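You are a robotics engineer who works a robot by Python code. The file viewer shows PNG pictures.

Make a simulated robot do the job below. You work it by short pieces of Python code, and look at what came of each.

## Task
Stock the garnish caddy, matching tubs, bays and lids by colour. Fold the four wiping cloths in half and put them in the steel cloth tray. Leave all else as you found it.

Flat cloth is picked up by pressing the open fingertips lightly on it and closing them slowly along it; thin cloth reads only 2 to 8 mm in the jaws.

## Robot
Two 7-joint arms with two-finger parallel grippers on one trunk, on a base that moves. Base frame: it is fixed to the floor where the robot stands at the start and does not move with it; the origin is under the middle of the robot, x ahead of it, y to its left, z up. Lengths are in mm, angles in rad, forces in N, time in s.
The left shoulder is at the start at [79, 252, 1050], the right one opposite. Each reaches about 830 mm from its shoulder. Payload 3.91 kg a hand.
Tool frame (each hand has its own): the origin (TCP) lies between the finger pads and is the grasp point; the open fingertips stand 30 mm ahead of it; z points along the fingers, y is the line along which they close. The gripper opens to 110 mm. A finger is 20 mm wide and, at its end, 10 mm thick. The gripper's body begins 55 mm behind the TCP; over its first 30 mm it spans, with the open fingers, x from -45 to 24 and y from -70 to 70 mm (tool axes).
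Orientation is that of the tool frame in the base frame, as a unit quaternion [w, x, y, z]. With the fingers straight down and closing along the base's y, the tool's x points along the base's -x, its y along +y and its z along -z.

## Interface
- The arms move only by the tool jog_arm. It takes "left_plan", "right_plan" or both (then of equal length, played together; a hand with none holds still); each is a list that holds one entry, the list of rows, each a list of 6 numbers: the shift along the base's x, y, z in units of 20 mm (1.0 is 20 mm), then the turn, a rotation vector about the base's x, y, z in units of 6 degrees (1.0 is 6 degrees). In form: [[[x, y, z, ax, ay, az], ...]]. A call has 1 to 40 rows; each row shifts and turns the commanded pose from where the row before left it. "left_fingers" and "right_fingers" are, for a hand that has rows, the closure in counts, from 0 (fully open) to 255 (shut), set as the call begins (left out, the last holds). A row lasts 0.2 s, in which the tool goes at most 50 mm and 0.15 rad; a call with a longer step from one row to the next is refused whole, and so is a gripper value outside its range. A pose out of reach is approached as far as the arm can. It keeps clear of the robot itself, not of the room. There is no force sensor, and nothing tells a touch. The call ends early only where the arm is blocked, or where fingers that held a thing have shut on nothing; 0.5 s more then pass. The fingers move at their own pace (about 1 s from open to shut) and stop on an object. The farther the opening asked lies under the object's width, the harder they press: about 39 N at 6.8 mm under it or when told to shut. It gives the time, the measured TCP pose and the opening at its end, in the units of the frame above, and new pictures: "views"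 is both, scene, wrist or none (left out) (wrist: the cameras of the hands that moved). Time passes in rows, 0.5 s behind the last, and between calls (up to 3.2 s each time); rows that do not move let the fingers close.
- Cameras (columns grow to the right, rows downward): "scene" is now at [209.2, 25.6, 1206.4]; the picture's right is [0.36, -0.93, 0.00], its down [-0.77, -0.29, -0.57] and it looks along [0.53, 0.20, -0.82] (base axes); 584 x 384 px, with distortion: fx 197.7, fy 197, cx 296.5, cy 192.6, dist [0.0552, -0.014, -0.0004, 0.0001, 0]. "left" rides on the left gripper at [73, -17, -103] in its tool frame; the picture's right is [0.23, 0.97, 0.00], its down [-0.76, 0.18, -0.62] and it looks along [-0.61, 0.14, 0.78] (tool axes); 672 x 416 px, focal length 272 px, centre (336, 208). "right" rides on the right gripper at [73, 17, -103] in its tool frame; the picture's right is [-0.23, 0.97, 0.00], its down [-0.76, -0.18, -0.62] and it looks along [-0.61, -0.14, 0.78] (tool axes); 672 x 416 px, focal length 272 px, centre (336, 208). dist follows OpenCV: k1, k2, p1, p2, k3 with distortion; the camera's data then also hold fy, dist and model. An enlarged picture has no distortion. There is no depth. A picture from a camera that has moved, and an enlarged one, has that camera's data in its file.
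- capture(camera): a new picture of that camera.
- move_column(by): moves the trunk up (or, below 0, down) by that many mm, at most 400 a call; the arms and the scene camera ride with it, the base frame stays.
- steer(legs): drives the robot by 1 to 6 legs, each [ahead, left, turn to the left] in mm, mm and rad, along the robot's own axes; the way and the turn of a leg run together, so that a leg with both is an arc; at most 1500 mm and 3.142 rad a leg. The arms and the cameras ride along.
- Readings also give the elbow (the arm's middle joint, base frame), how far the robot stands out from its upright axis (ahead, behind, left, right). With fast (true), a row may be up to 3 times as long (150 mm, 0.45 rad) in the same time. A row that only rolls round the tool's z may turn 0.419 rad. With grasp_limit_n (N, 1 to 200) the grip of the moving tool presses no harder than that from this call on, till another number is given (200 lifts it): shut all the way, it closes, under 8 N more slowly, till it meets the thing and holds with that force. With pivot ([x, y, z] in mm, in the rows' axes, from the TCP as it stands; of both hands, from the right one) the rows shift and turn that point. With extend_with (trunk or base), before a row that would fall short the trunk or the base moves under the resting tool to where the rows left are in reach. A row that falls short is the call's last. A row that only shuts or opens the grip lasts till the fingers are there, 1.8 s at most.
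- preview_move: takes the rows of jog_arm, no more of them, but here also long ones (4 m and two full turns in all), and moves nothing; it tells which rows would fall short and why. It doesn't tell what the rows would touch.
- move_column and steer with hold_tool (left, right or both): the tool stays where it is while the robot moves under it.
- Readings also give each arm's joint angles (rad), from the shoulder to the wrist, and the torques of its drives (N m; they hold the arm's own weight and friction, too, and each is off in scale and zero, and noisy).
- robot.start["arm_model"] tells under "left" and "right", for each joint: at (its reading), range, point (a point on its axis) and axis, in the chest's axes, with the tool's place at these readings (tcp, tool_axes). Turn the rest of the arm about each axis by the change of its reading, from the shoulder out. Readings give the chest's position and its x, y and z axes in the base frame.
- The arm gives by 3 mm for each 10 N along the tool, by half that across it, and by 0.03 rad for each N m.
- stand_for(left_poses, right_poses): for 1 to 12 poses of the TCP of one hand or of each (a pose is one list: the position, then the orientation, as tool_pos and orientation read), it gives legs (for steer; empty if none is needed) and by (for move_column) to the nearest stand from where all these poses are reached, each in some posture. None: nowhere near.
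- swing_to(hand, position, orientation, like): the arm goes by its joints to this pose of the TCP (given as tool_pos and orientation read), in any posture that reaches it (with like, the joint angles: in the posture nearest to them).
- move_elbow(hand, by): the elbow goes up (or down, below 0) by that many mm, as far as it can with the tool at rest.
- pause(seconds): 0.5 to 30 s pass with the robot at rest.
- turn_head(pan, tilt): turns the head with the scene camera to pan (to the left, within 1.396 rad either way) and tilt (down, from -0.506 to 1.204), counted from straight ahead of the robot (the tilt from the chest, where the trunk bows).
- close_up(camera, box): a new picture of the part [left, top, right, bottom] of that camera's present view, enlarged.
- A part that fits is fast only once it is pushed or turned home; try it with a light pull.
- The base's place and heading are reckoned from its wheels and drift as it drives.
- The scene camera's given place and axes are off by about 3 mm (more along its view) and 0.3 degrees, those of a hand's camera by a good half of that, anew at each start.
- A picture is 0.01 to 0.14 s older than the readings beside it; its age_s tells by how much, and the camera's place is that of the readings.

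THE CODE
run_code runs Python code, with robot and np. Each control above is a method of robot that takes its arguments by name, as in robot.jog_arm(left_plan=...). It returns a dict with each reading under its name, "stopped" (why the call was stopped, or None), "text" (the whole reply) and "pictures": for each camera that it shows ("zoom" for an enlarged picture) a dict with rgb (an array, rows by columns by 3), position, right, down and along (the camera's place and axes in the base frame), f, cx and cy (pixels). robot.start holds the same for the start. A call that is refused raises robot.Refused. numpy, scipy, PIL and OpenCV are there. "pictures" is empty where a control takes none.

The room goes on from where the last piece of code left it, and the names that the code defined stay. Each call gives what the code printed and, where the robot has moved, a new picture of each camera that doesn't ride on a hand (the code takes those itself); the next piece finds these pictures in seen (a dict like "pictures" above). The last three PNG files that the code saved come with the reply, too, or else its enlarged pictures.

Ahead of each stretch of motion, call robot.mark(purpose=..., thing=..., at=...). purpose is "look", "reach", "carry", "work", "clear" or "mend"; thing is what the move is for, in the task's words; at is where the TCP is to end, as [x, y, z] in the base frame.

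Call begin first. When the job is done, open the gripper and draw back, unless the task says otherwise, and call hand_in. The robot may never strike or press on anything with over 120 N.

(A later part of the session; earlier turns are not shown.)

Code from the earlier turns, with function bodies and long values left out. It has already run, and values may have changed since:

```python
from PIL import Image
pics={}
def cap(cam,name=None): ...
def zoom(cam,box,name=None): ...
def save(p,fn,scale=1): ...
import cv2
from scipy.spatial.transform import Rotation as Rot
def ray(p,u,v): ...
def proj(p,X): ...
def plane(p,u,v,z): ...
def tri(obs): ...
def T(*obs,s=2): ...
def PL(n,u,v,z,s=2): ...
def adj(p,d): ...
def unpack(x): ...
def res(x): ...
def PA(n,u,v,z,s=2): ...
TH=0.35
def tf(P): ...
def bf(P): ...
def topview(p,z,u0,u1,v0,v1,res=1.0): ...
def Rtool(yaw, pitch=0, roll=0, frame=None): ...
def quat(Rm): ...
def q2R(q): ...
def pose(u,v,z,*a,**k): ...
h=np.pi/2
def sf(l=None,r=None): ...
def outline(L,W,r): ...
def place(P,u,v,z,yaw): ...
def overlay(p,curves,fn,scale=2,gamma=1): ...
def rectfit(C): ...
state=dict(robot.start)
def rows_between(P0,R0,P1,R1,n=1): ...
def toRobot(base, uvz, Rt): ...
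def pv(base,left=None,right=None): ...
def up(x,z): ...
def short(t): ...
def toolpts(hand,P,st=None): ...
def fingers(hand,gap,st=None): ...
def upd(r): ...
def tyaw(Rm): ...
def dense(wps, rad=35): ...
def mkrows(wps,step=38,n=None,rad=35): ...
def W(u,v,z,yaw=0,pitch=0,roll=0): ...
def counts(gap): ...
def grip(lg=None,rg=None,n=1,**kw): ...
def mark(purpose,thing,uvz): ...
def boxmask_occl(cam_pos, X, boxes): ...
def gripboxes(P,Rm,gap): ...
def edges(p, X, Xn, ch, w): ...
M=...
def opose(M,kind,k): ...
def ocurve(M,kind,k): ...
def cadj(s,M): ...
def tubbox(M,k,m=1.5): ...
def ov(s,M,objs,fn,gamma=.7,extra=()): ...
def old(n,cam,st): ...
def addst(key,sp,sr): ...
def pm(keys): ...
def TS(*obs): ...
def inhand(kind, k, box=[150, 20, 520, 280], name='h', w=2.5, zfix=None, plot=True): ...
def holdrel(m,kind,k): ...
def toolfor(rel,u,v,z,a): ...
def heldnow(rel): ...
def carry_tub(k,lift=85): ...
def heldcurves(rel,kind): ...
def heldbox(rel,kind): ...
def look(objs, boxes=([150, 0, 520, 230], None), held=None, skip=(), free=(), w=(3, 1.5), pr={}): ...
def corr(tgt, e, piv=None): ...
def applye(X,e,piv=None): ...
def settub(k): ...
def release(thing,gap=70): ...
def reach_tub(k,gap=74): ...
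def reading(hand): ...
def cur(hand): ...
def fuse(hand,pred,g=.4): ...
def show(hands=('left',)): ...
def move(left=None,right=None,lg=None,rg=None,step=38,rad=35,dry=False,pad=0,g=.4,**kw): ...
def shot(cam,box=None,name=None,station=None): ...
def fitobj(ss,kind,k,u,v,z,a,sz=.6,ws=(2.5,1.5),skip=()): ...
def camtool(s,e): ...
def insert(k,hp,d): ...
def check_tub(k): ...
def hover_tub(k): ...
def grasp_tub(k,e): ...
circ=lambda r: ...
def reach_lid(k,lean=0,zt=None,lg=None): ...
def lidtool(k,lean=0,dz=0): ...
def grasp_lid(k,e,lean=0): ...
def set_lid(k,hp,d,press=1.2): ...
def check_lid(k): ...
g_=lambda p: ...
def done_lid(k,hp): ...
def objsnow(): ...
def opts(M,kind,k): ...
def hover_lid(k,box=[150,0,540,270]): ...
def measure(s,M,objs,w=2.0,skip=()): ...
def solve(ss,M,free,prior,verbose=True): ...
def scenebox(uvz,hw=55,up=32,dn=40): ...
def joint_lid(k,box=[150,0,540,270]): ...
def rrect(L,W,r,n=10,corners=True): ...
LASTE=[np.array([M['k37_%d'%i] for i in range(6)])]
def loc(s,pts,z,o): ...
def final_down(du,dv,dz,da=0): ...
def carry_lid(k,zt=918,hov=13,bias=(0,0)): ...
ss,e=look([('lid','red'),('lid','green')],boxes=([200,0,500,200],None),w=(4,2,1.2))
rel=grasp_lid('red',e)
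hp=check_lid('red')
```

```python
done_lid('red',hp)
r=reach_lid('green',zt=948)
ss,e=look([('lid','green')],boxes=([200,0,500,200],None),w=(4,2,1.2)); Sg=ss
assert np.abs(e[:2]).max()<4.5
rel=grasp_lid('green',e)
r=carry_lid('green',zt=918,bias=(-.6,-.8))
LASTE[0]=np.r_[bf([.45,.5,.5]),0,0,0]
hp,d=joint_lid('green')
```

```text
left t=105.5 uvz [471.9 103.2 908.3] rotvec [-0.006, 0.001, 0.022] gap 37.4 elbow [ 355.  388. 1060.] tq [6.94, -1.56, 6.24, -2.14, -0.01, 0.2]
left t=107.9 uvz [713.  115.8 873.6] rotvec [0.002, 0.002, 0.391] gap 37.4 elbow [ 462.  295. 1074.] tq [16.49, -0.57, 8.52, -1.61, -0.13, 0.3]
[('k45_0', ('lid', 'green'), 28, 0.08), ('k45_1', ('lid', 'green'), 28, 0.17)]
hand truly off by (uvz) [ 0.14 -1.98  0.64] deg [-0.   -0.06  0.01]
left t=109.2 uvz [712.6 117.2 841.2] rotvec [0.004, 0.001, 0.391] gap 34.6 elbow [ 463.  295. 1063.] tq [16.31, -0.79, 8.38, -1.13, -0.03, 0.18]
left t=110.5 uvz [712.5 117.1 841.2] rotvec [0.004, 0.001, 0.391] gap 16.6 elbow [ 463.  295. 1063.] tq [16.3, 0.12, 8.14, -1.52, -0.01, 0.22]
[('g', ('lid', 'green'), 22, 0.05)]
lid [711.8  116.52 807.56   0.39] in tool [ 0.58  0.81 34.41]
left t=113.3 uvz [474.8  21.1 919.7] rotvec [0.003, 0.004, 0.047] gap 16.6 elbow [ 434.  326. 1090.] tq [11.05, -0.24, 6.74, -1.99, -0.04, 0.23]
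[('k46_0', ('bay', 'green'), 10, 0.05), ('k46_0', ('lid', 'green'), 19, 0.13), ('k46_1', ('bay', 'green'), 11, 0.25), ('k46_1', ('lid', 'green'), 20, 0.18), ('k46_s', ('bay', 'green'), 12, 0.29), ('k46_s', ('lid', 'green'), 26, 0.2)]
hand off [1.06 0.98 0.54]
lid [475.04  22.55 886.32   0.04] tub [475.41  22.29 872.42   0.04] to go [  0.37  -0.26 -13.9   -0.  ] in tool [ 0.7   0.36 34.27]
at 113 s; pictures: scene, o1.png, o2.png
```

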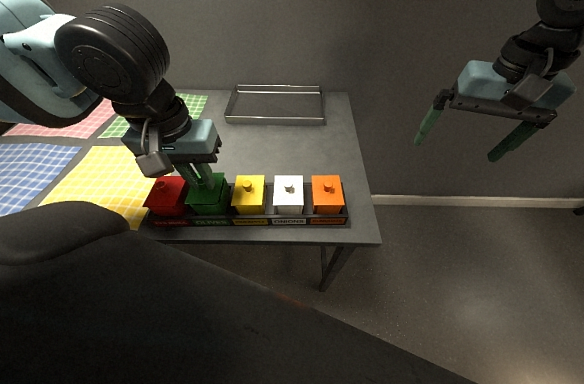

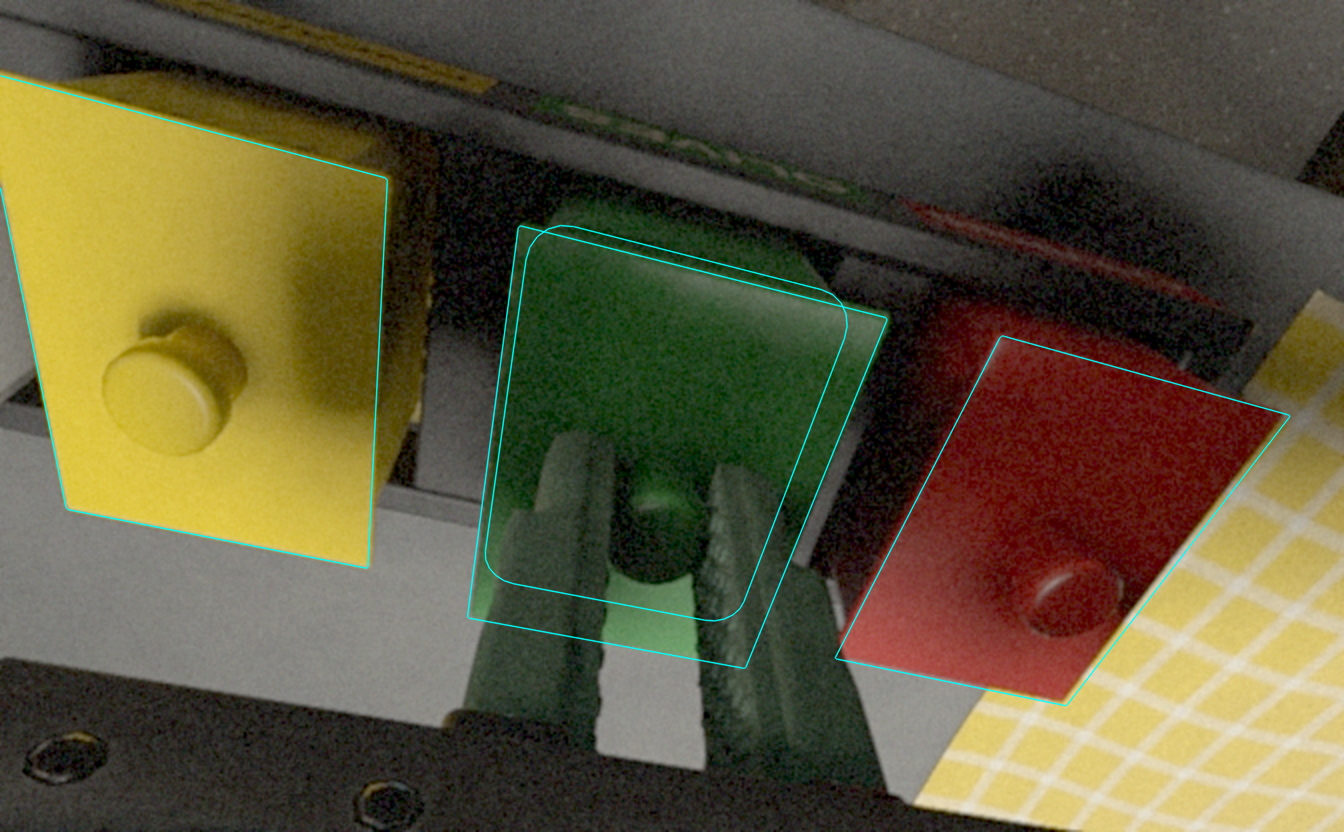

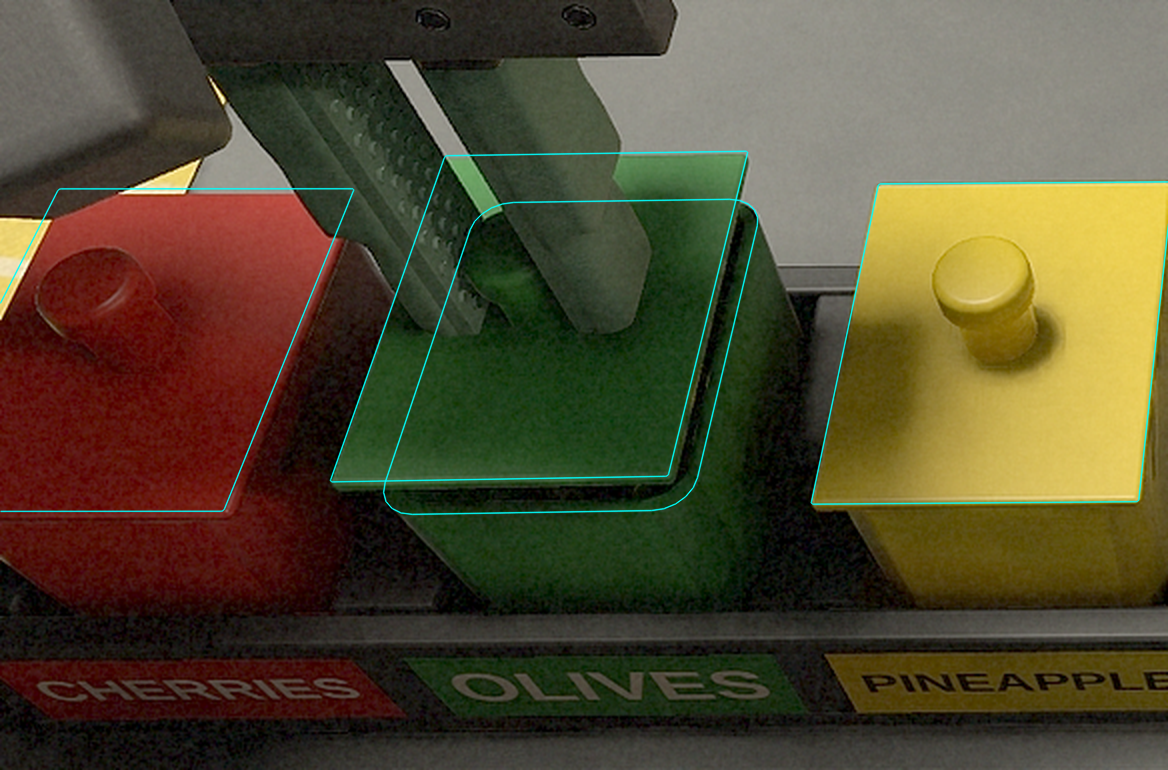

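```python
final_down(.1,.1,-12.2,0)
hp=check_lid('green')
```

```text
left t=114.5 uvz [475.7  20.9 909.1] rotvec [0.0, 0.002, 0.047] gap 16.6 elbow [ 433.  326. 1090.] tq [9.35, -0.82, 6.08, -1.85, -0.15, 0.25]
held up by [0.4 0.  1.5]
[('k47_0', ('bay', 'red'), 6, 0.08), ('k47_0', ('bay', 'green'), 11, 0.1), ('k47_0', ('bay', 'yellow'), 20, 0.12), ('k47_0', ('lid', 'yellow'), 31, 0.11), ('k47_0', ('lid', 'red'), 26, 0.25), ('k47_1', ('bay', 'red'), 11, 0.2), ('k47_1', ('bay', 'green'), 11, 0.16), ('k47_1', ('bay', 'yellow'), 20, 0.19), ('k47_1', ('lid', 'yellow'), 40, 0.09), ('k47_1', ('lid', 'white'), 17, 0.15), ('k47_1', ('lid', 'red'), 23, 0.36)]
hand truly off by (uvz) [0.66 0.84 0.33] deg [ 0.04 -0.05 -0.13]
[('k47_0', ('lid', 'green'), 20, 0.18)]
lid [475.7   22.92 875.39   0.05] tub [475.41  22.29 872.42   0.04]
at 115 s; pictures: scene, o1.png, o2.png
```

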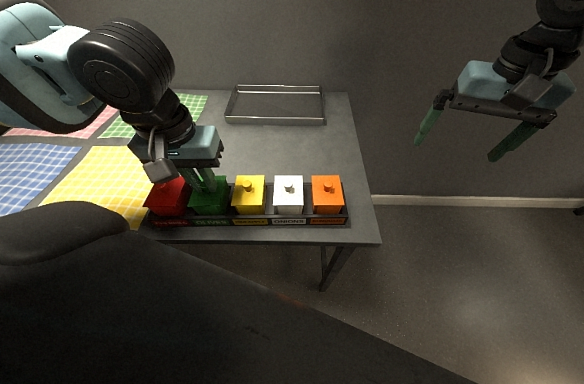

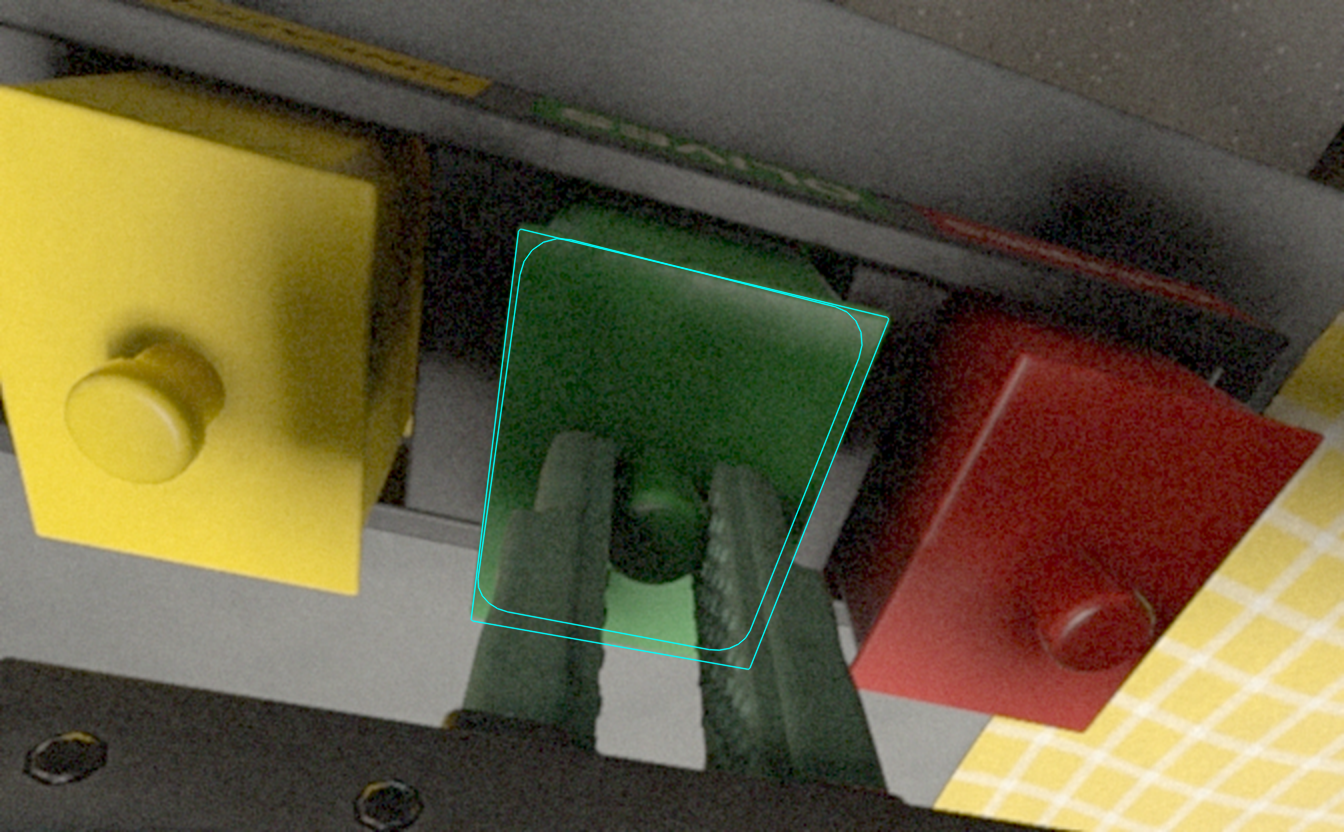

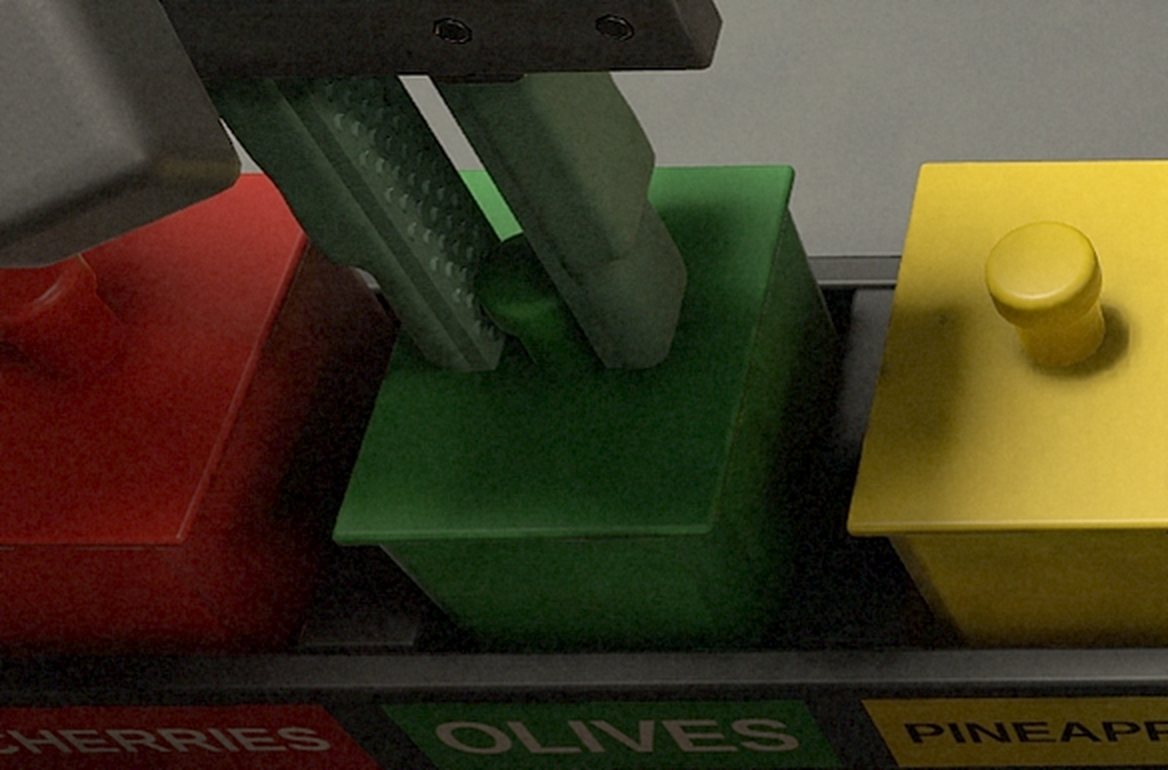

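```python
done_lid('green',hp)
P,Rm=cur('left'); mark('clear','green lid',tf(P)+[40,40,75])
move(left=[(P+[0,0,45],Rm),(P+bf([40,40,75]),Rot.from_euler('z',-.45).as_matrix()@Rm)],rad=20)
def tipW(u,v,z,yaw,lean):
    Rt=Rtool(yaw,lean,frame=0); return (*(np.array([u,v,z])-30*Rt[:,2]),yaw,lean)
for base in [(160,40,0),(170,50,0),(150,40,0.1),(170,30,.1)]:
  for ln in(.7,.8):
    Lw=[(600,400,950,-h/2),(548,404,900,-h),(548,404,828,-h),(580,404,980,-h),tipW(800,200,950,-h,.4),tipW(945,15,935,-h,ln),tipW(945,15,900,-h,ln),tipW(850,15,815,-h,.65),tipW(800,15,890,-h,.65)]
    Rw=[(600,50,980,h/2),(548,213,900,h),(548,213,828,h),(580,213,980,h),tipW(800,9,950,h,.4),tipW(945,-176,935,h,ln),tipW(945,-176,900,h,ln),tipW(850,-176,815,h,.65),tipW(800,-176,890,h,.65)]
    print(base,ln,pv(base,left=Lw,right=Rw)[:400])
s=shot('scene',[135,160,355,235],'cad'); save(g_(s['p']),'o1.png',2)
```

```text
left t=115.3 uvz [475.9  20.8 907.9] rotvec [0.001, 0.004, 0.047] gap 37.4 elbow [ 433.  326. 1089.] tq [10.97, -1.71, 6.41, -2.16, 0.0, 0.17]
left t=117.0 uvz [516.1  60.5 983. ] rotvec [-0.003, 0.005, -0.402] gap 37.4 elbow [ 415.  343. 1097.] tq [10.11, -2.46, 6.76, -2.47, -0.1, 0.21]
(160, 40, 0) 0.7 right hand would fall short: row 2, 4 (row 2: the arm would meet the robot's body; short by 14.0 mm and 0.052 rad; another posture of the arm reaches the last pose; with extend_with the robot looks for a place from which the rows are in reach)
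(160, 40, 0) 0.8 right hand would fall short: row 2, 4 (row 2: the arm would meet the robot's body; short by 14.0 mm and 0.052 rad; another posture of the arm reaches the last pose; with extend_with the robot looks for a place from which the rows are in reach)
(170, 50, 0) 0.7 right hand would fall short: row 4 (row 4: the arm would meet the robot's body; short by 64.0 mm and 0.0 rad; another posture of the arm reaches the last pose; with extend_with the robot looks for a place from which the rows are in reach)
(170, 50, 0) 0.8 right hand would fall short: row 4 (row 4: the arm would meet the robot's body; short by 64.0 mm and 0.0 rad; another posture of the arm reaches the last pose; with extend_with the robot looks for a place from which the rows are in reach)
(150, 40, 0.1) 0.7 left hand would fall short: row 6, 7, 8 (row 6: the arm would meet the robot's body; short by 52.0 mm and 0.052 rad; the last pose is in reach with the trunk moved by -50.0 mm; with extend_with the robot looks for a place from which the rows are in reach)
(150, 40, 0.1) 0.8 left hand would fall short: row 6, 7, 8 (row 6: the arm would meet the robot's body; short by 35.0 mm and 0.052 rad; the last pose is in reach with the trunk moved by -50.0 mm; with extend_with the robot looks for a place from which the rows are in reach)
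(170, 30, 0.1) 0.7 left hand would fall short: row 6, 7 (row 6: the arm would meet the robot's body; short by 23.0 mm and 0.035 rad; another posture of the arm reaches the last pose; with extend_with the robot looks for a place from which the rows are in reach)
(170, 30, 0.1) 0.8 left hand would fall short: row 6 (row 6: the arm would meet the robot's body; short by 6.0 mm and 0.017 rad; another posture of the arm reaches the last pose; with extend_with the robot looks for a place from which the rows are in reach)
at 117 s; pictures: scene, o1.png
```

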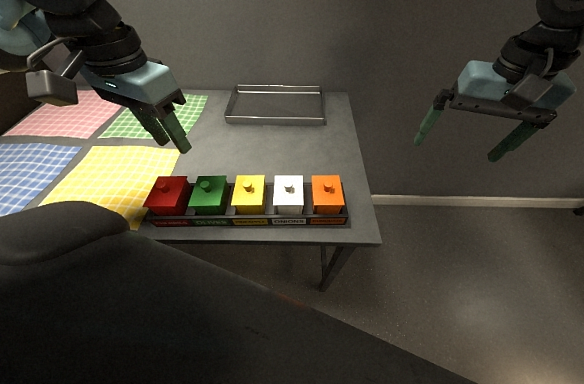

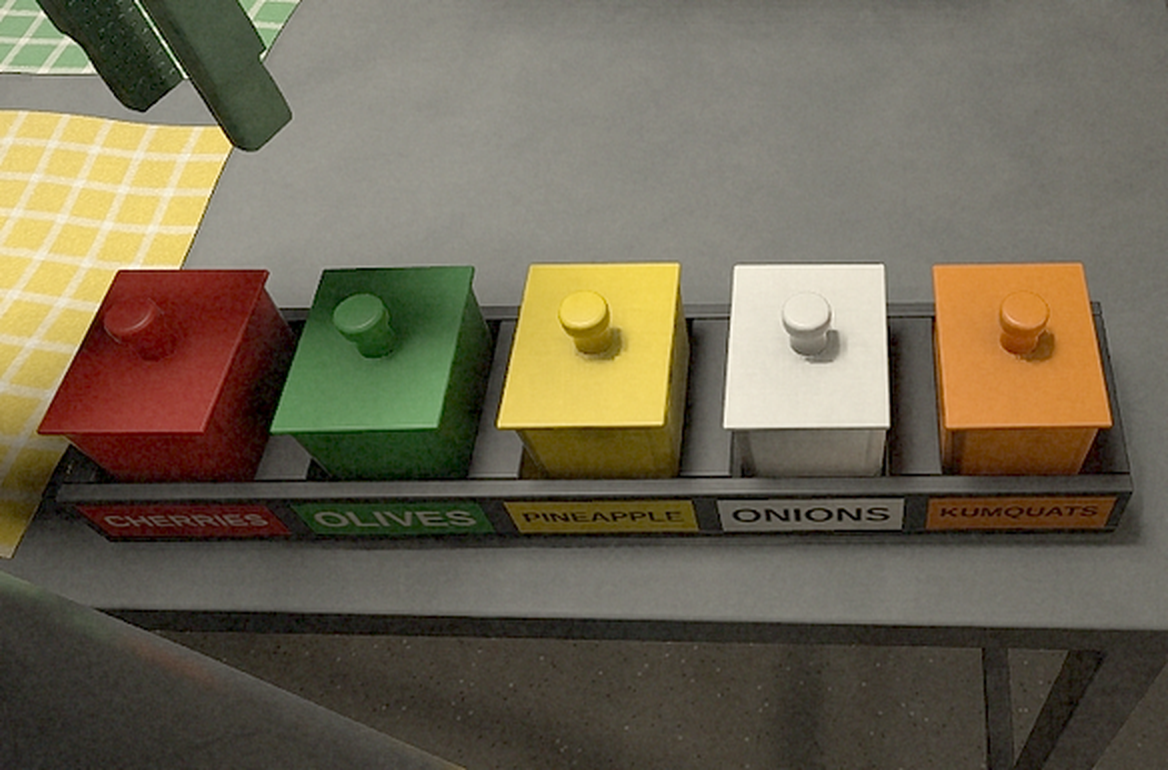

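```python
def seq(cu,cv,half,tv,ln,ue=940):
    out={}
    for hd,sg in(('left',1),('right',-1)):
        y=-sg*h; v=cv+sg*half; t=tv+sg*half
        out[hd]=[(620,(cv+50 if sg>0 else 0),950,y/2),(cu+20,v,890,y),(cu,v,860,y),(cu,v,828,y),(cu+40,v,900,y),(cu+100,v-30,955,y),tipW(800,(v+t)/2,935,y,.3),tipW(880,t+40,930,y,ln-.15),tipW(ue,t,920,y,ln),tipW(ue,t,895,y,ln),tipW(850,t,815,y,.65),tipW(800,t,890,y,.65)]
    return out
def elbow_v(base,wr):
    LS=np.array([base[0]+79*np.cos(base[2])-252*np.sin(base[2]),base[1]+79*np.sin(base[2])+252*np.cos(base[2])]); d=np.array(wr)-LS; L=np.linalg.norm(d)
    return round(((LS+d*.53)+np.array([-d[1],d[0]])/L*np.sqrt(max(328**2-(L/2)**2,0)))[1]+69)
for u0 in(150,175,200):
  for v0 in(10,40,70):
    for hd in(-.05,0.03,0.1):
        base=(u0,v0,hd); t=pv(base,**seq(548,308,100,-72,.75)); print(base,elbow_v(base,(548,408)),short(t),'| R' if t.count('hand would')>1 else '')
```

```text
(150, 10, -0.05) 658 right row 2, 3, 4, 5, 6, 7 row 2: the arm would meet the robot's body; short by 65.0 mm and 0.244 rad 
(150, 10, 0.03) 661 right row 2, 3, 4, 5, 6 row 2: the arm would meet the robot's body; short by 25.0 mm and 0.087 rad 
(150, 10, 0.1) 662 ok 
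(150, 40, -0.05) 685 right row 2, 3, 4, 5, 6, 7 row 2: the arm would meet the robot's body; short by 29.0 mm and 0.105 rad 
(150, 40, 0.03) 687 ok 
(150, 40, 0.1) 686 left row 9, 10 row 9: the arm would meet the robot's body; short by 28.0 mm and 0.052 rad 
(150, 70, -0.05) 709 ok 
(150, 70, 0.03) 710 left row 9, 10 row 9: the arm would meet the robot's body; short by 17.0 mm and 0.035 rad 
(150, 70, 0.1) 709 left row 9, 10, 11 row 9: the arm would meet the robot's body; short by 56.0 mm and 0.122 rad 
(175, 10, -0.05) 659 right row 2, 3, 4, 5, 6, 7 row 2: the arm would meet the robot's body; short by 62.0 mm and 0.227 rad 
(175, 10, 0.03) 664 right row 2, 3, 4, 5, 6 row 2: the arm would meet the robot's body; short by 25.0 mm and 0.087 rad 
(175, 10, 0.1) 666 ok 
(175, 40, -0.05) 687 right row 2, 3, 4, 5, 6 row 2: the arm would meet the robot's body; short by 28.0 mm and 0.105 rad 
(175, 40, 0.03) 691 ok 
(175, 40, 0.1) 692 ok 
(175, 70, -0.05) 713 ok 
(175, 70, 0.03) 715 ok 
(175, 70, 0.1) 715 left row 9, 10 row 9: the arm would meet the robot's body; short by 29.0 mm and 0.07 rad 
(200, 10, -0.05) 659 right row 2, 3, 4, 5, 6, 7 row 2: the arm would meet the robot's body; short by 62.0 mm and 0.227 rad 
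(200, 10, 0.03) 666 right row 2, 3, 4, 5, 6 row 2: the arm would meet the robot's body; short by 28.0 mm and 0.105 rad 
(200, 10, 0.1) 669 ok 
(200, 40, -0.05) 688 right row 2, 3, 4, 5, 6 row 2: the arm would meet the robot's body; short by 28.0 mm and 0.105 rad 
(200, 40, 0.03) 694 ok 
(200, 40, 0.1) 696 ok 
(200, 70, -0.05) 716 ok 
(200, 70, 0.03) 719 ok 
(200, 70, 0.1) 720 ok
at 117 s; pictures: scene
```

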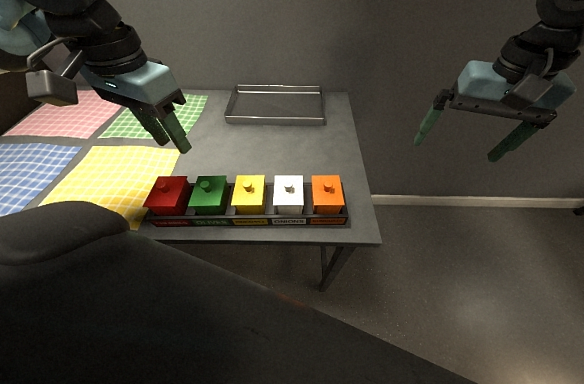

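```python
def seqg(cu,cv,half):
    return {hd:[(620,(cv+50 if sg>0 else 0),950,-sg*h/2),(cu-40,cv+sg*half,890,-sg*h),(cu,cv+sg*half,860,-sg*h),(cu,cv+sg*half,828,-sg*h),(cu-10,cv+sg*half,880,-sg*h),(cu-30,cv+sg*half-30,950,-sg*h)] for hd,sg in(('left',1),('right',-1))}
for u0 in(215,235,255):
  for v0 in(20,35):
    for hd in(.1,.15,.2):
        base=(u0,v0,hd); print(base,elbow_v(base,(548,408)),round(np.hypot(414-u0,277+v0)),short(pv(base,**seq(548,308,100,-72,.7))),'||',short(pv(base,**seqg(832,308,100))))
```

```text
(215, 20, 0.1) 679 358 ok || right row 2, 3, 4, 5, 6 row 2: the arm would meet the robot's body; short by 32.0 mm and 0.087 rad
(215, 20, 0.15) 680 358 ok || right row 2, 3, 4, 5, 6 row 2: the arm would meet the robot's body; short by 10.0 mm and 0.035 rad
(215, 20, 0.2) 680 358 ok || right row 3, 4, 5 row 3: the arm would meet the robot's body; short by 23.0 mm and 0.0 rad
(215, 35, 0.1) 693 370 ok || right row 2, 3, 4, 5, 6 row 2: the arm would meet the robot's body; short by 17.0 mm and 0.052 rad
(215, 35, 0.15) 693 370 ok || right row 3, 4, 5 row 3: the arm would meet the robot's body; short by 39.0 mm and 0.0 rad
(215, 35, 0.2) 693 370 left row 9, 10 row 9: the arm would meet the robot's body; short by 24.0 mm and 0.052 rad || ok
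(235, 20, 0.1) 680 347 ok || right row 2, 3, 4, 5, 6 row 2: the arm would meet the robot's body; short by 22.0 mm and 0.07 rad
(235, 20, 0.15) 682 347 ok || right row 3, 4, 5 row 3: the arm would meet the robot's body; short by 46.0 mm and 0.0 rad
(235, 20, 0.2) 682 347 ok || ok
(235, 35, 0.1) 694 360 ok || right row 2, 3, 4, 5, 6 row 2: the arm would meet the robot's body; short by 7.0 mm and 0.017 rad
(235, 35, 0.15) 695 360 ok || right row 3, 4, 5 row 3: the arm would meet the robot's body; short by 10.0 mm and 0.0 rad
(235, 35, 0.2) 696 360 ok || ok
(255, 20, 0.1) 679 337 ok || right row 2, 3, 4, 5, 6 row 2: the arm would meet the robot's body; short by 12.0 mm and 0.035 rad
(255, 20, 0.15) 682 337 ok || right row 3, 4, 5 row 3: the arm would meet the robot's body; short by 16.0 mm and 0.0 rad
(255, 20, 0.2) 683 337 ok || ok
(255, 35, 0.1) 694 350 ok || right row 3, 4, 5 row 3: the arm would meet the robot's body; short by 39.0 mm and 0.0 rad
(255, 35, 0.15) 696 350 ok || ok
(255, 35, 0.2) 697 350 ok || ok
at 117 s; pictures: scene
```

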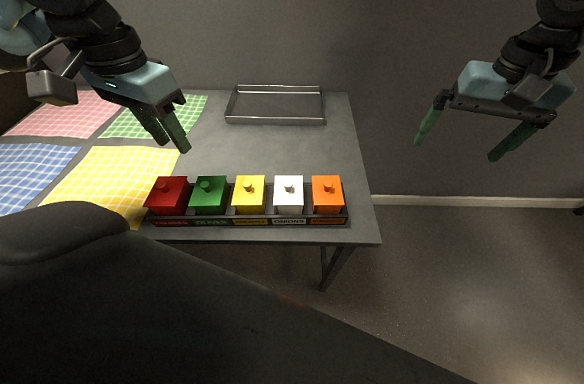

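```python
p=pics['b2']; im=np.clip((p['rgb']/255.)**.45*255,0,255).astype(np.uint8)
b=np.array([74.2,-96.6,0])
cs=[]
for z in(800,900,1000):
    cs.append(np.array([[x,120,z] for x in(-100,0,100,200)])+b)
for x in(0,100,200): cs.append(np.array([[x,120,z] for z in(600,700,800,900,1000)])+b)
overlay(p,cs,'o1.png',gamma=.45)
for u,v in[(0,410),(100,405),(200,400),(235,440),(0,700)]:
    o,d_=ray(p,u/2,v/2); o=o-b; print((u,v),[(o+d_*(y-o[1])/d_[1]).round() for y in(200,120,0,-150)])
print(state['stands out'])
```

```text
(0, 410) [array([236., 200., 829.]), array([176., 120., 772.]), array([ 86.,   0., 686.]), array([ -26., -150.,  580.])]
(100, 405) [array([261., 200., 810.]), array([208., 120., 748.]), array([129.,   0., 654.]), array([  31., -150.,  537.])]
(200, 400) [array([290., 200., 789.]), array([246., 120., 720.]), array([181.,  -0., 616.]), array([  99., -150.,  487.])]
(235, 440) [array([317., 200., 807.]), array([281., 120., 743.]), array([227.,  -0., 648.]), array([ 161., -150.,  529.])]
(0, 700) [array([320., 200., 936.]), array([286., 120., 911.]), array([234.,   0., 874.]), array([ 169., -150.,  828.])]
[620.0, 310.0, 630.0, 450.0]
at 117 s; pictures: o1.png
```

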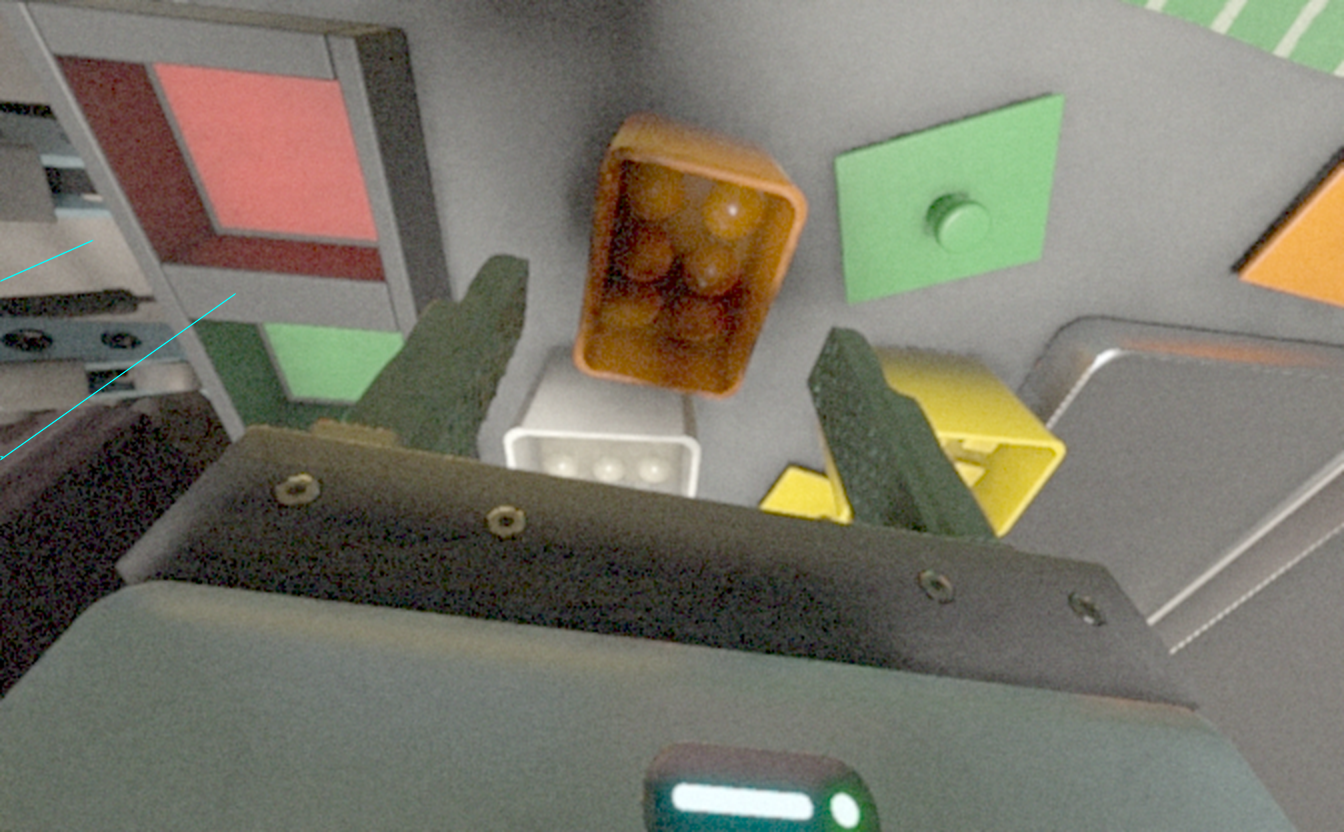

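```python
def probe(z,y,x_end,roll):
    b=np.array([*state['robot x, y, heading'][:2],0.]); P,Rm=cur('left'); rows=[]
    R1=Rtool(0,-.5,-roll,frame=0)
    for tip in([380,260,z],[300,y,z],[x_end,y,z]):
        P1=b+tip-30*R1[:,2]; rows+=rows_between(P,Rm,P1,R1,2); P,Rm=P1,R1
    return robot.preview_move(left_plan=[rows])['text']
for z in(840,880,900,940,1000):
    for y in(60,):
        for xe in(180,140,100,60):
            print(z,y,xe,short(probe(z,y,xe,1.1)))
```

```text
840 60 180 left row 5, 6 row 5: joint 4 at its end (1 is at the shoulder); short by 17.0 mm and 0.0 rad
840 60 140 left row 5, 6 row 5: joint 4 at its end (1 is at the shoulder); short by 37.0 mm and 0.0 rad
840 60 100 left row 5, 6 row 5: joint 4 at its end (1 is at the shoulder); short by 57.0 mm and 0.0 rad
840 60 60 left row 5, 6 row 5: joint 4 at its end (1 is at the shoulder); short by 77.0 mm and 0.0 rad
880 60 180 left row 5, 6 row 5: joint 4 at its end (1 is at the shoulder); short by 35.0 mm and 0.0 rad
880 60 140 left row 5, 6 row 5: joint 4 at its end (1 is at the shoulder); short by 55.0 mm and 0.0 rad
880 60 100 left row 5, 6 row 5: joint 4 at its end (1 is at the shoulder); short by 75.0 mm and 0.0 rad
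880 60 60 left row 5, 6 row 5: joint 4 at its end (1 is at the shoulder); short by 95.0 mm and 0.0 rad
900 60 180 left row 5, 6 row 5: joint 4 at its end (1 is at the shoulder); short by 41.0 mm and 0.0 rad
900 60 140 left row 5, 6 row 5: joint 4 at its end (1 is at the shoulder); short by 61.0 mm and 0.0 rad
900 60 100 left row 5, 6 row 5: joint 4 at its end (1 is at the shoulder); short by 81.0 mm and 0.0 rad
900 60 60 left row 5, 6 row 5: joint 4 at its end (1 is at the shoulder); short by 101.0 mm and 0.0 rad
940 60 180 left row 5, 6 row 5: joint 4 at its end (1 is at the shoulder); short by 48.0 mm and 0.0 rad
940 60 140 left row 5, 6 row 5: joint 4 at its end (1 is at the shoulder); short by 68.0 mm and 0.0 rad
940 60 100 left row 5, 6 row 5: joint 4 at its end (1 is at the shoulder); short by 88.0 mm and 0.0 rad
940 60 60 left row 5, 6 row 5: joint 4 at its end (1 is at the shoulder); short by 108.0 mm and 0.0 rad
1000 60 180 left row 5, 6 row 5: joint 4 at its end (1 is at the shoulder); short by 46.0 mm and 0.0 rad
1000 60 140 left row 5, 6 row 5: joint 4 at its end (1 is at the shoulder); short by 66.0 mm and 0.0 rad
1000 60 100 left row 5, 6 row 5: joint 4 at its end (1 is at the shoulder); short by 86.0 mm and 0.0 rad
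1000 60 60 left row 5, 6 row 5: joint 4 at its end (1 is at the shoulder); short by 106.0 mm and 0.0 rad
at 117 s; pictures: scene
```

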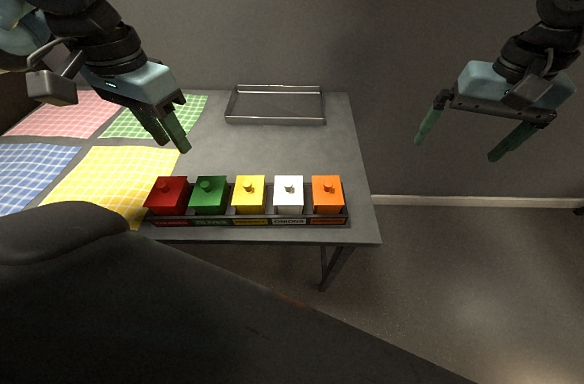

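```python
def probe(z,y,x_end,lean,roll):
    b=np.array([*state['robot x, y, heading'][:2],0.]); P,Rm=cur('left'); rows=[]
    R1=Rtool(0,lean,-roll,frame=0)
    for tip in([330,200,z],[260,y,z],[x_end,y,z]):
        P1=b+tip-30*R1[:,2]; rows+=rows_between(P,Rm,P1,R1,1); P,Rm=P1,R1
    return robot.preview_move(left_plan=[rows])['text']
for z in(820,860,900):
    for y,lean,roll in((0,-.8,.6),(-40,-.8,.8),(-60,-1.1,.9),(40,-1.,.3)):
        print(z,y,lean,roll,short(probe(z,y,40,lean,roll)))
```

```text
820 0 -0.8 0.6 left row 3 row 3: joint 4 at its end (1 is at the shoulder); short by 107.0 mm and 0.0 rad
820 -40 -0.8 0.8 left row 3 row 3: joint 4 at its end (1 is at the shoulder); short by 111.0 mm and 0.0 rad
820 -60 -1.1 0.9 left row 3 row 3: joint 4 at its end (1 is at the shoulder); short by 52.0 mm and 0.0 rad
820 40 -1.0 0.3 left row 3 row 3: joint 4 at its end (1 is at the shoulder); short by 45.0 mm and 0.0 rad
860 0 -0.8 0.6 left row 3 row 3: joint 4 at its end (1 is at the shoulder); short by 122.0 mm and 0.0 rad
860 -40 -0.8 0.8 left row 3 row 3: joint 4 at its end (1 is at the shoulder); short by 132.0 mm and 0.0 rad
860 -60 -1.1 0.9 left row 3 row 3: joint 4 at its end (1 is at the shoulder); short by 89.0 mm and 0.0 rad
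860 40 -1.0 0.3 left row 3 row 3: the arm would meet the robot's body; short by 71.0 mm and 0.0 rad
900 0 -0.8 0.6 left row 3 row 3: the arm would meet the robot's body; short by 142.0 mm and 0.0 rad
900 -40 -0.8 0.8 left row 3 row 3: the arm would meet the robot's body; short by 146.0 mm and 0.0 rad
900 -60 -1.1 0.9 left row 3 row 3: joint 4 at its end (1 is at the shoulder); short by 114.0 mm and 0.0 rad
900 40 -1.0 0.3 left row 3 row 3: the arm would meet the robot's body; short by 98.0 mm and 0.0 rad
at 117 s; pictures: scene
```

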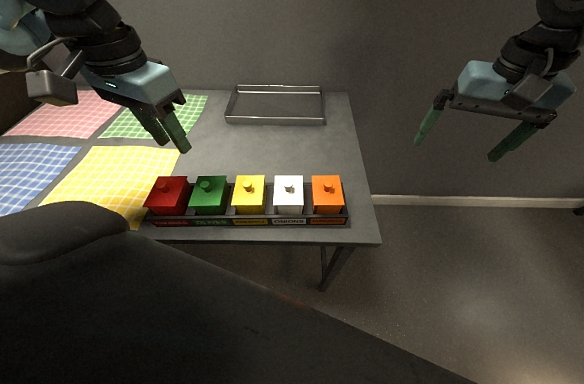

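```python
def basepose():
    x,y,hd=state['robot x, y, heading']; return np.r_[tf([x,y]),hd-TH]
def leg(a,b):
    d=np.array(b[:2])-a[:2]; dt=b[2]-a[2]; th=a[2]+dt/2; k=np.sinc(dt/2/np.pi)
    return [float((d[0]*np.cos(th)+d[1]*np.sin(th))/k),float((-d[0]*np.sin(th)+d[1]*np.cos(th))/k),float(dt)]
b0=basepose(); mid=np.array([120,10,.2]); end=np.array([245,28,.2]); legs=[leg(b0,mid),leg(mid,end)]; print(b0,legs)
mark('reach','yellow wiping cloth',[548,408,828])
r=upd(robot.steer(legs=legs)); print(r['text']); print(basepose()); 
est={h_:reading(h_) for h_ in('left','right')}; show(('left','right'))
save(r['pictures']['scene'],'s.png',2)
```

```text
[  36.6  -116.41   -0.35] [[74.62798564806043, 133.9845389083094, 0.55], [126.08437018446631, -7.192467948240303, 0.0]]
clock: 120.3
left_tool_pos: [382.4, 595.4, 983.1]
left_orientation: [0.001, -0.24, 0.971, 0.001]
left_finger_gap: 37.4
left_joint angles: [2.52, 1.269, -1.567, 2.208, 1.88, -1.792, 0.915]
left_joint torques: [10.98, -2.15, 6.88, -2.77, -0.05, 0.22, -0.08]
left_elbow: [100.0, 694.2, 1097.1]
right_tool_pos: [783.9, 287.9, 974.4]
right_orientation: [0.003, -0.271, 0.963, -0.003]
right_finger_gap: 110.2
right_joint angles: [2.356, 0.475, -1.545, 1.454, 1.737, -1.717, 0.99]
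right_joint torques: [18.95, -0.19, 7.9, -0.97, -0.06, 0.12, -0.03]
right_elbow: [744.1, -13.0, 1115.0]
trunk travel left (down, up): [-312.0, 202.0]
robot x, y, heading: [222.3, 114.2, 0.544]
stands out: [620.0, 310.0, 630.0, 450.0]
chest position: [274.6, 143.4, 1060.8]
chest axes: [[0.7177, 0.4348, -0.544], [-0.5181, 0.8553, 0.0], [0.4653, 0.2818, 0.8391]]
head pan, tilt: [0.365, 0.963]
[247.98  31.05   0.19]
left t=120.3 uvz [563.4 428.2 983.1] rotvec [0.002, -0.002, 0.135] gap 37.4 elbow [ 332.  618. 1097.] tq [10.98, -2.15, 6.88, -2.77, -0.05, 0.22]
right t=120.3 uvz [835.1   1.6 974.4] rotvec [-0.007, -0.005, 0.199] gap 110.2 elbow [ 695. -267. 1115.] tq [18.95, -0.19, 7.9, -0.97, -0.06, 0.12]
at 120 s; pictures: scene, s.png
```

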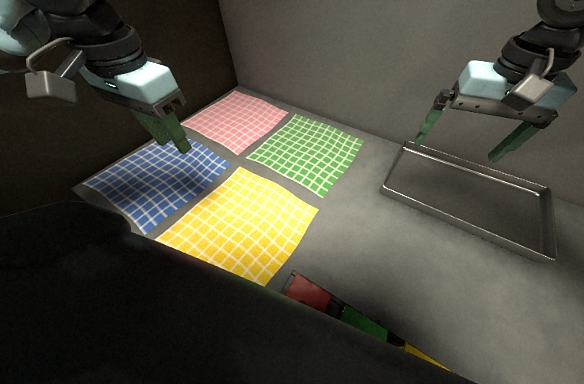

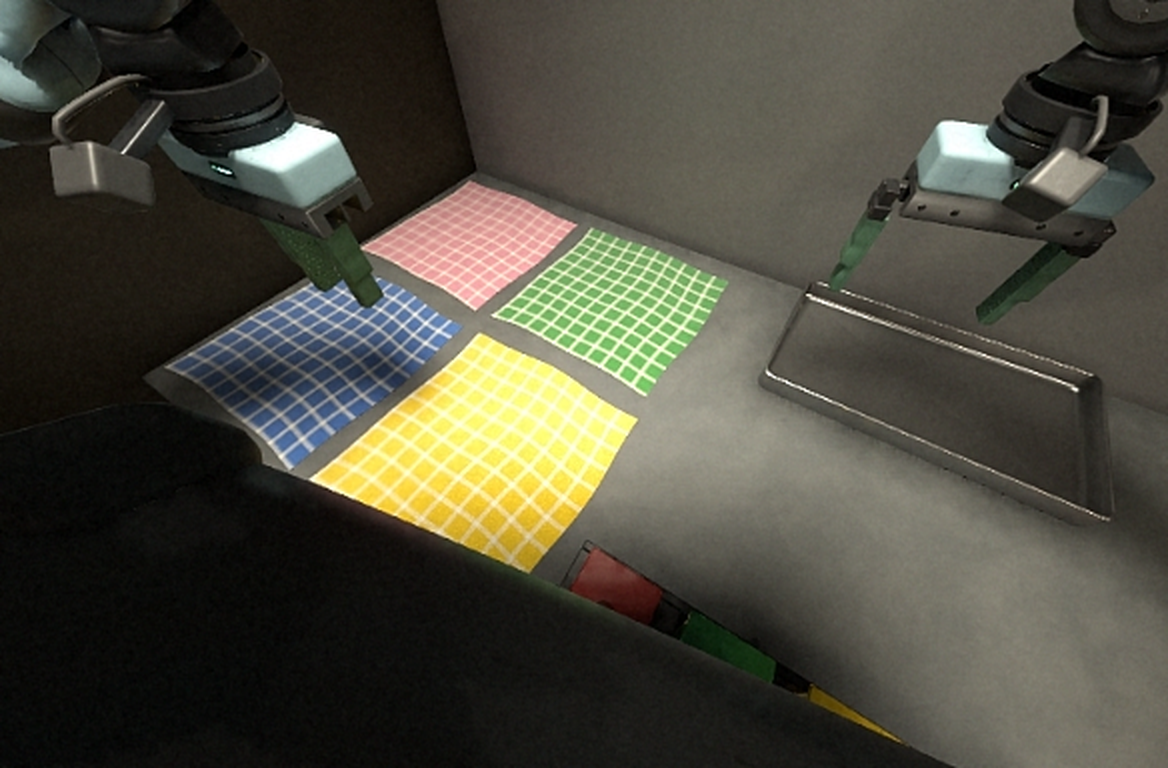

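```python
def sadj(p): return cadj({'p':p,'cam':'scene'},M)
def top(ps,z,u0,u1,v0,v1,res=.5,fn=None,grid=50,gamma=.8,marks=()):
    im=None
    for p in ps:
        t=topview(p,z,u0,u1,v0,v1,res); im=t if im is None else np.where(im.sum(2,keepdims=True)>0,im,t)
    im=np.ascontiguousarray(np.clip((im/255.)**gamma*255,0,255).astype(np.uint8))
    if grid:
        for u in range(int(np.ceil(u0/grid))*grid,int(u1),grid):
            y=int((u1-u)/res); cv2.line(im,(0,y),(14,y),(255,255,255),1); cv2.putText(im,str(u),(16,y+4),0,.4,(255,255,255),1)
            for v in range(int(np.ceil(v0/grid))*grid,int(v1),grid): cv2.drawMarker(im,(int((v1-v)/res),y),(0,0,0),0,7,1)
        for v in range(int(np.ceil(v0/grid))*grid,int(v1),grid):
            x=int((v1-v)/res); cv2.line(im,(x,0),(x,10),(255,255,255),1); cv2.putText(im,str(v),(x-12,22),0,.4,(255,255,255),1)
    for u,v in marks: cv2.drawMarker(im,(int((v1-v)/res),int((u1-u)/res)),(255,0,0),1,12,2)
    if fn: Image.fromarray(im).save(fn)
    return im
sA=shot('scene',[60,80,380,300],'sA'); sB=shot('scene',[365,130,575,275],'sB')
top([cadj(sA,M)],799.5,380,1010,130,760,.65,'o1.png')
o_=old('zE','scene','ks1'); top([cadj(o_,M)],799.5,380,1010,130,760,.65,'o2.png')
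save(g_(sB['p']),'o3.png',2)
```

```text
at 120 s; pictures: o1.png, o2.png, o3.png
```

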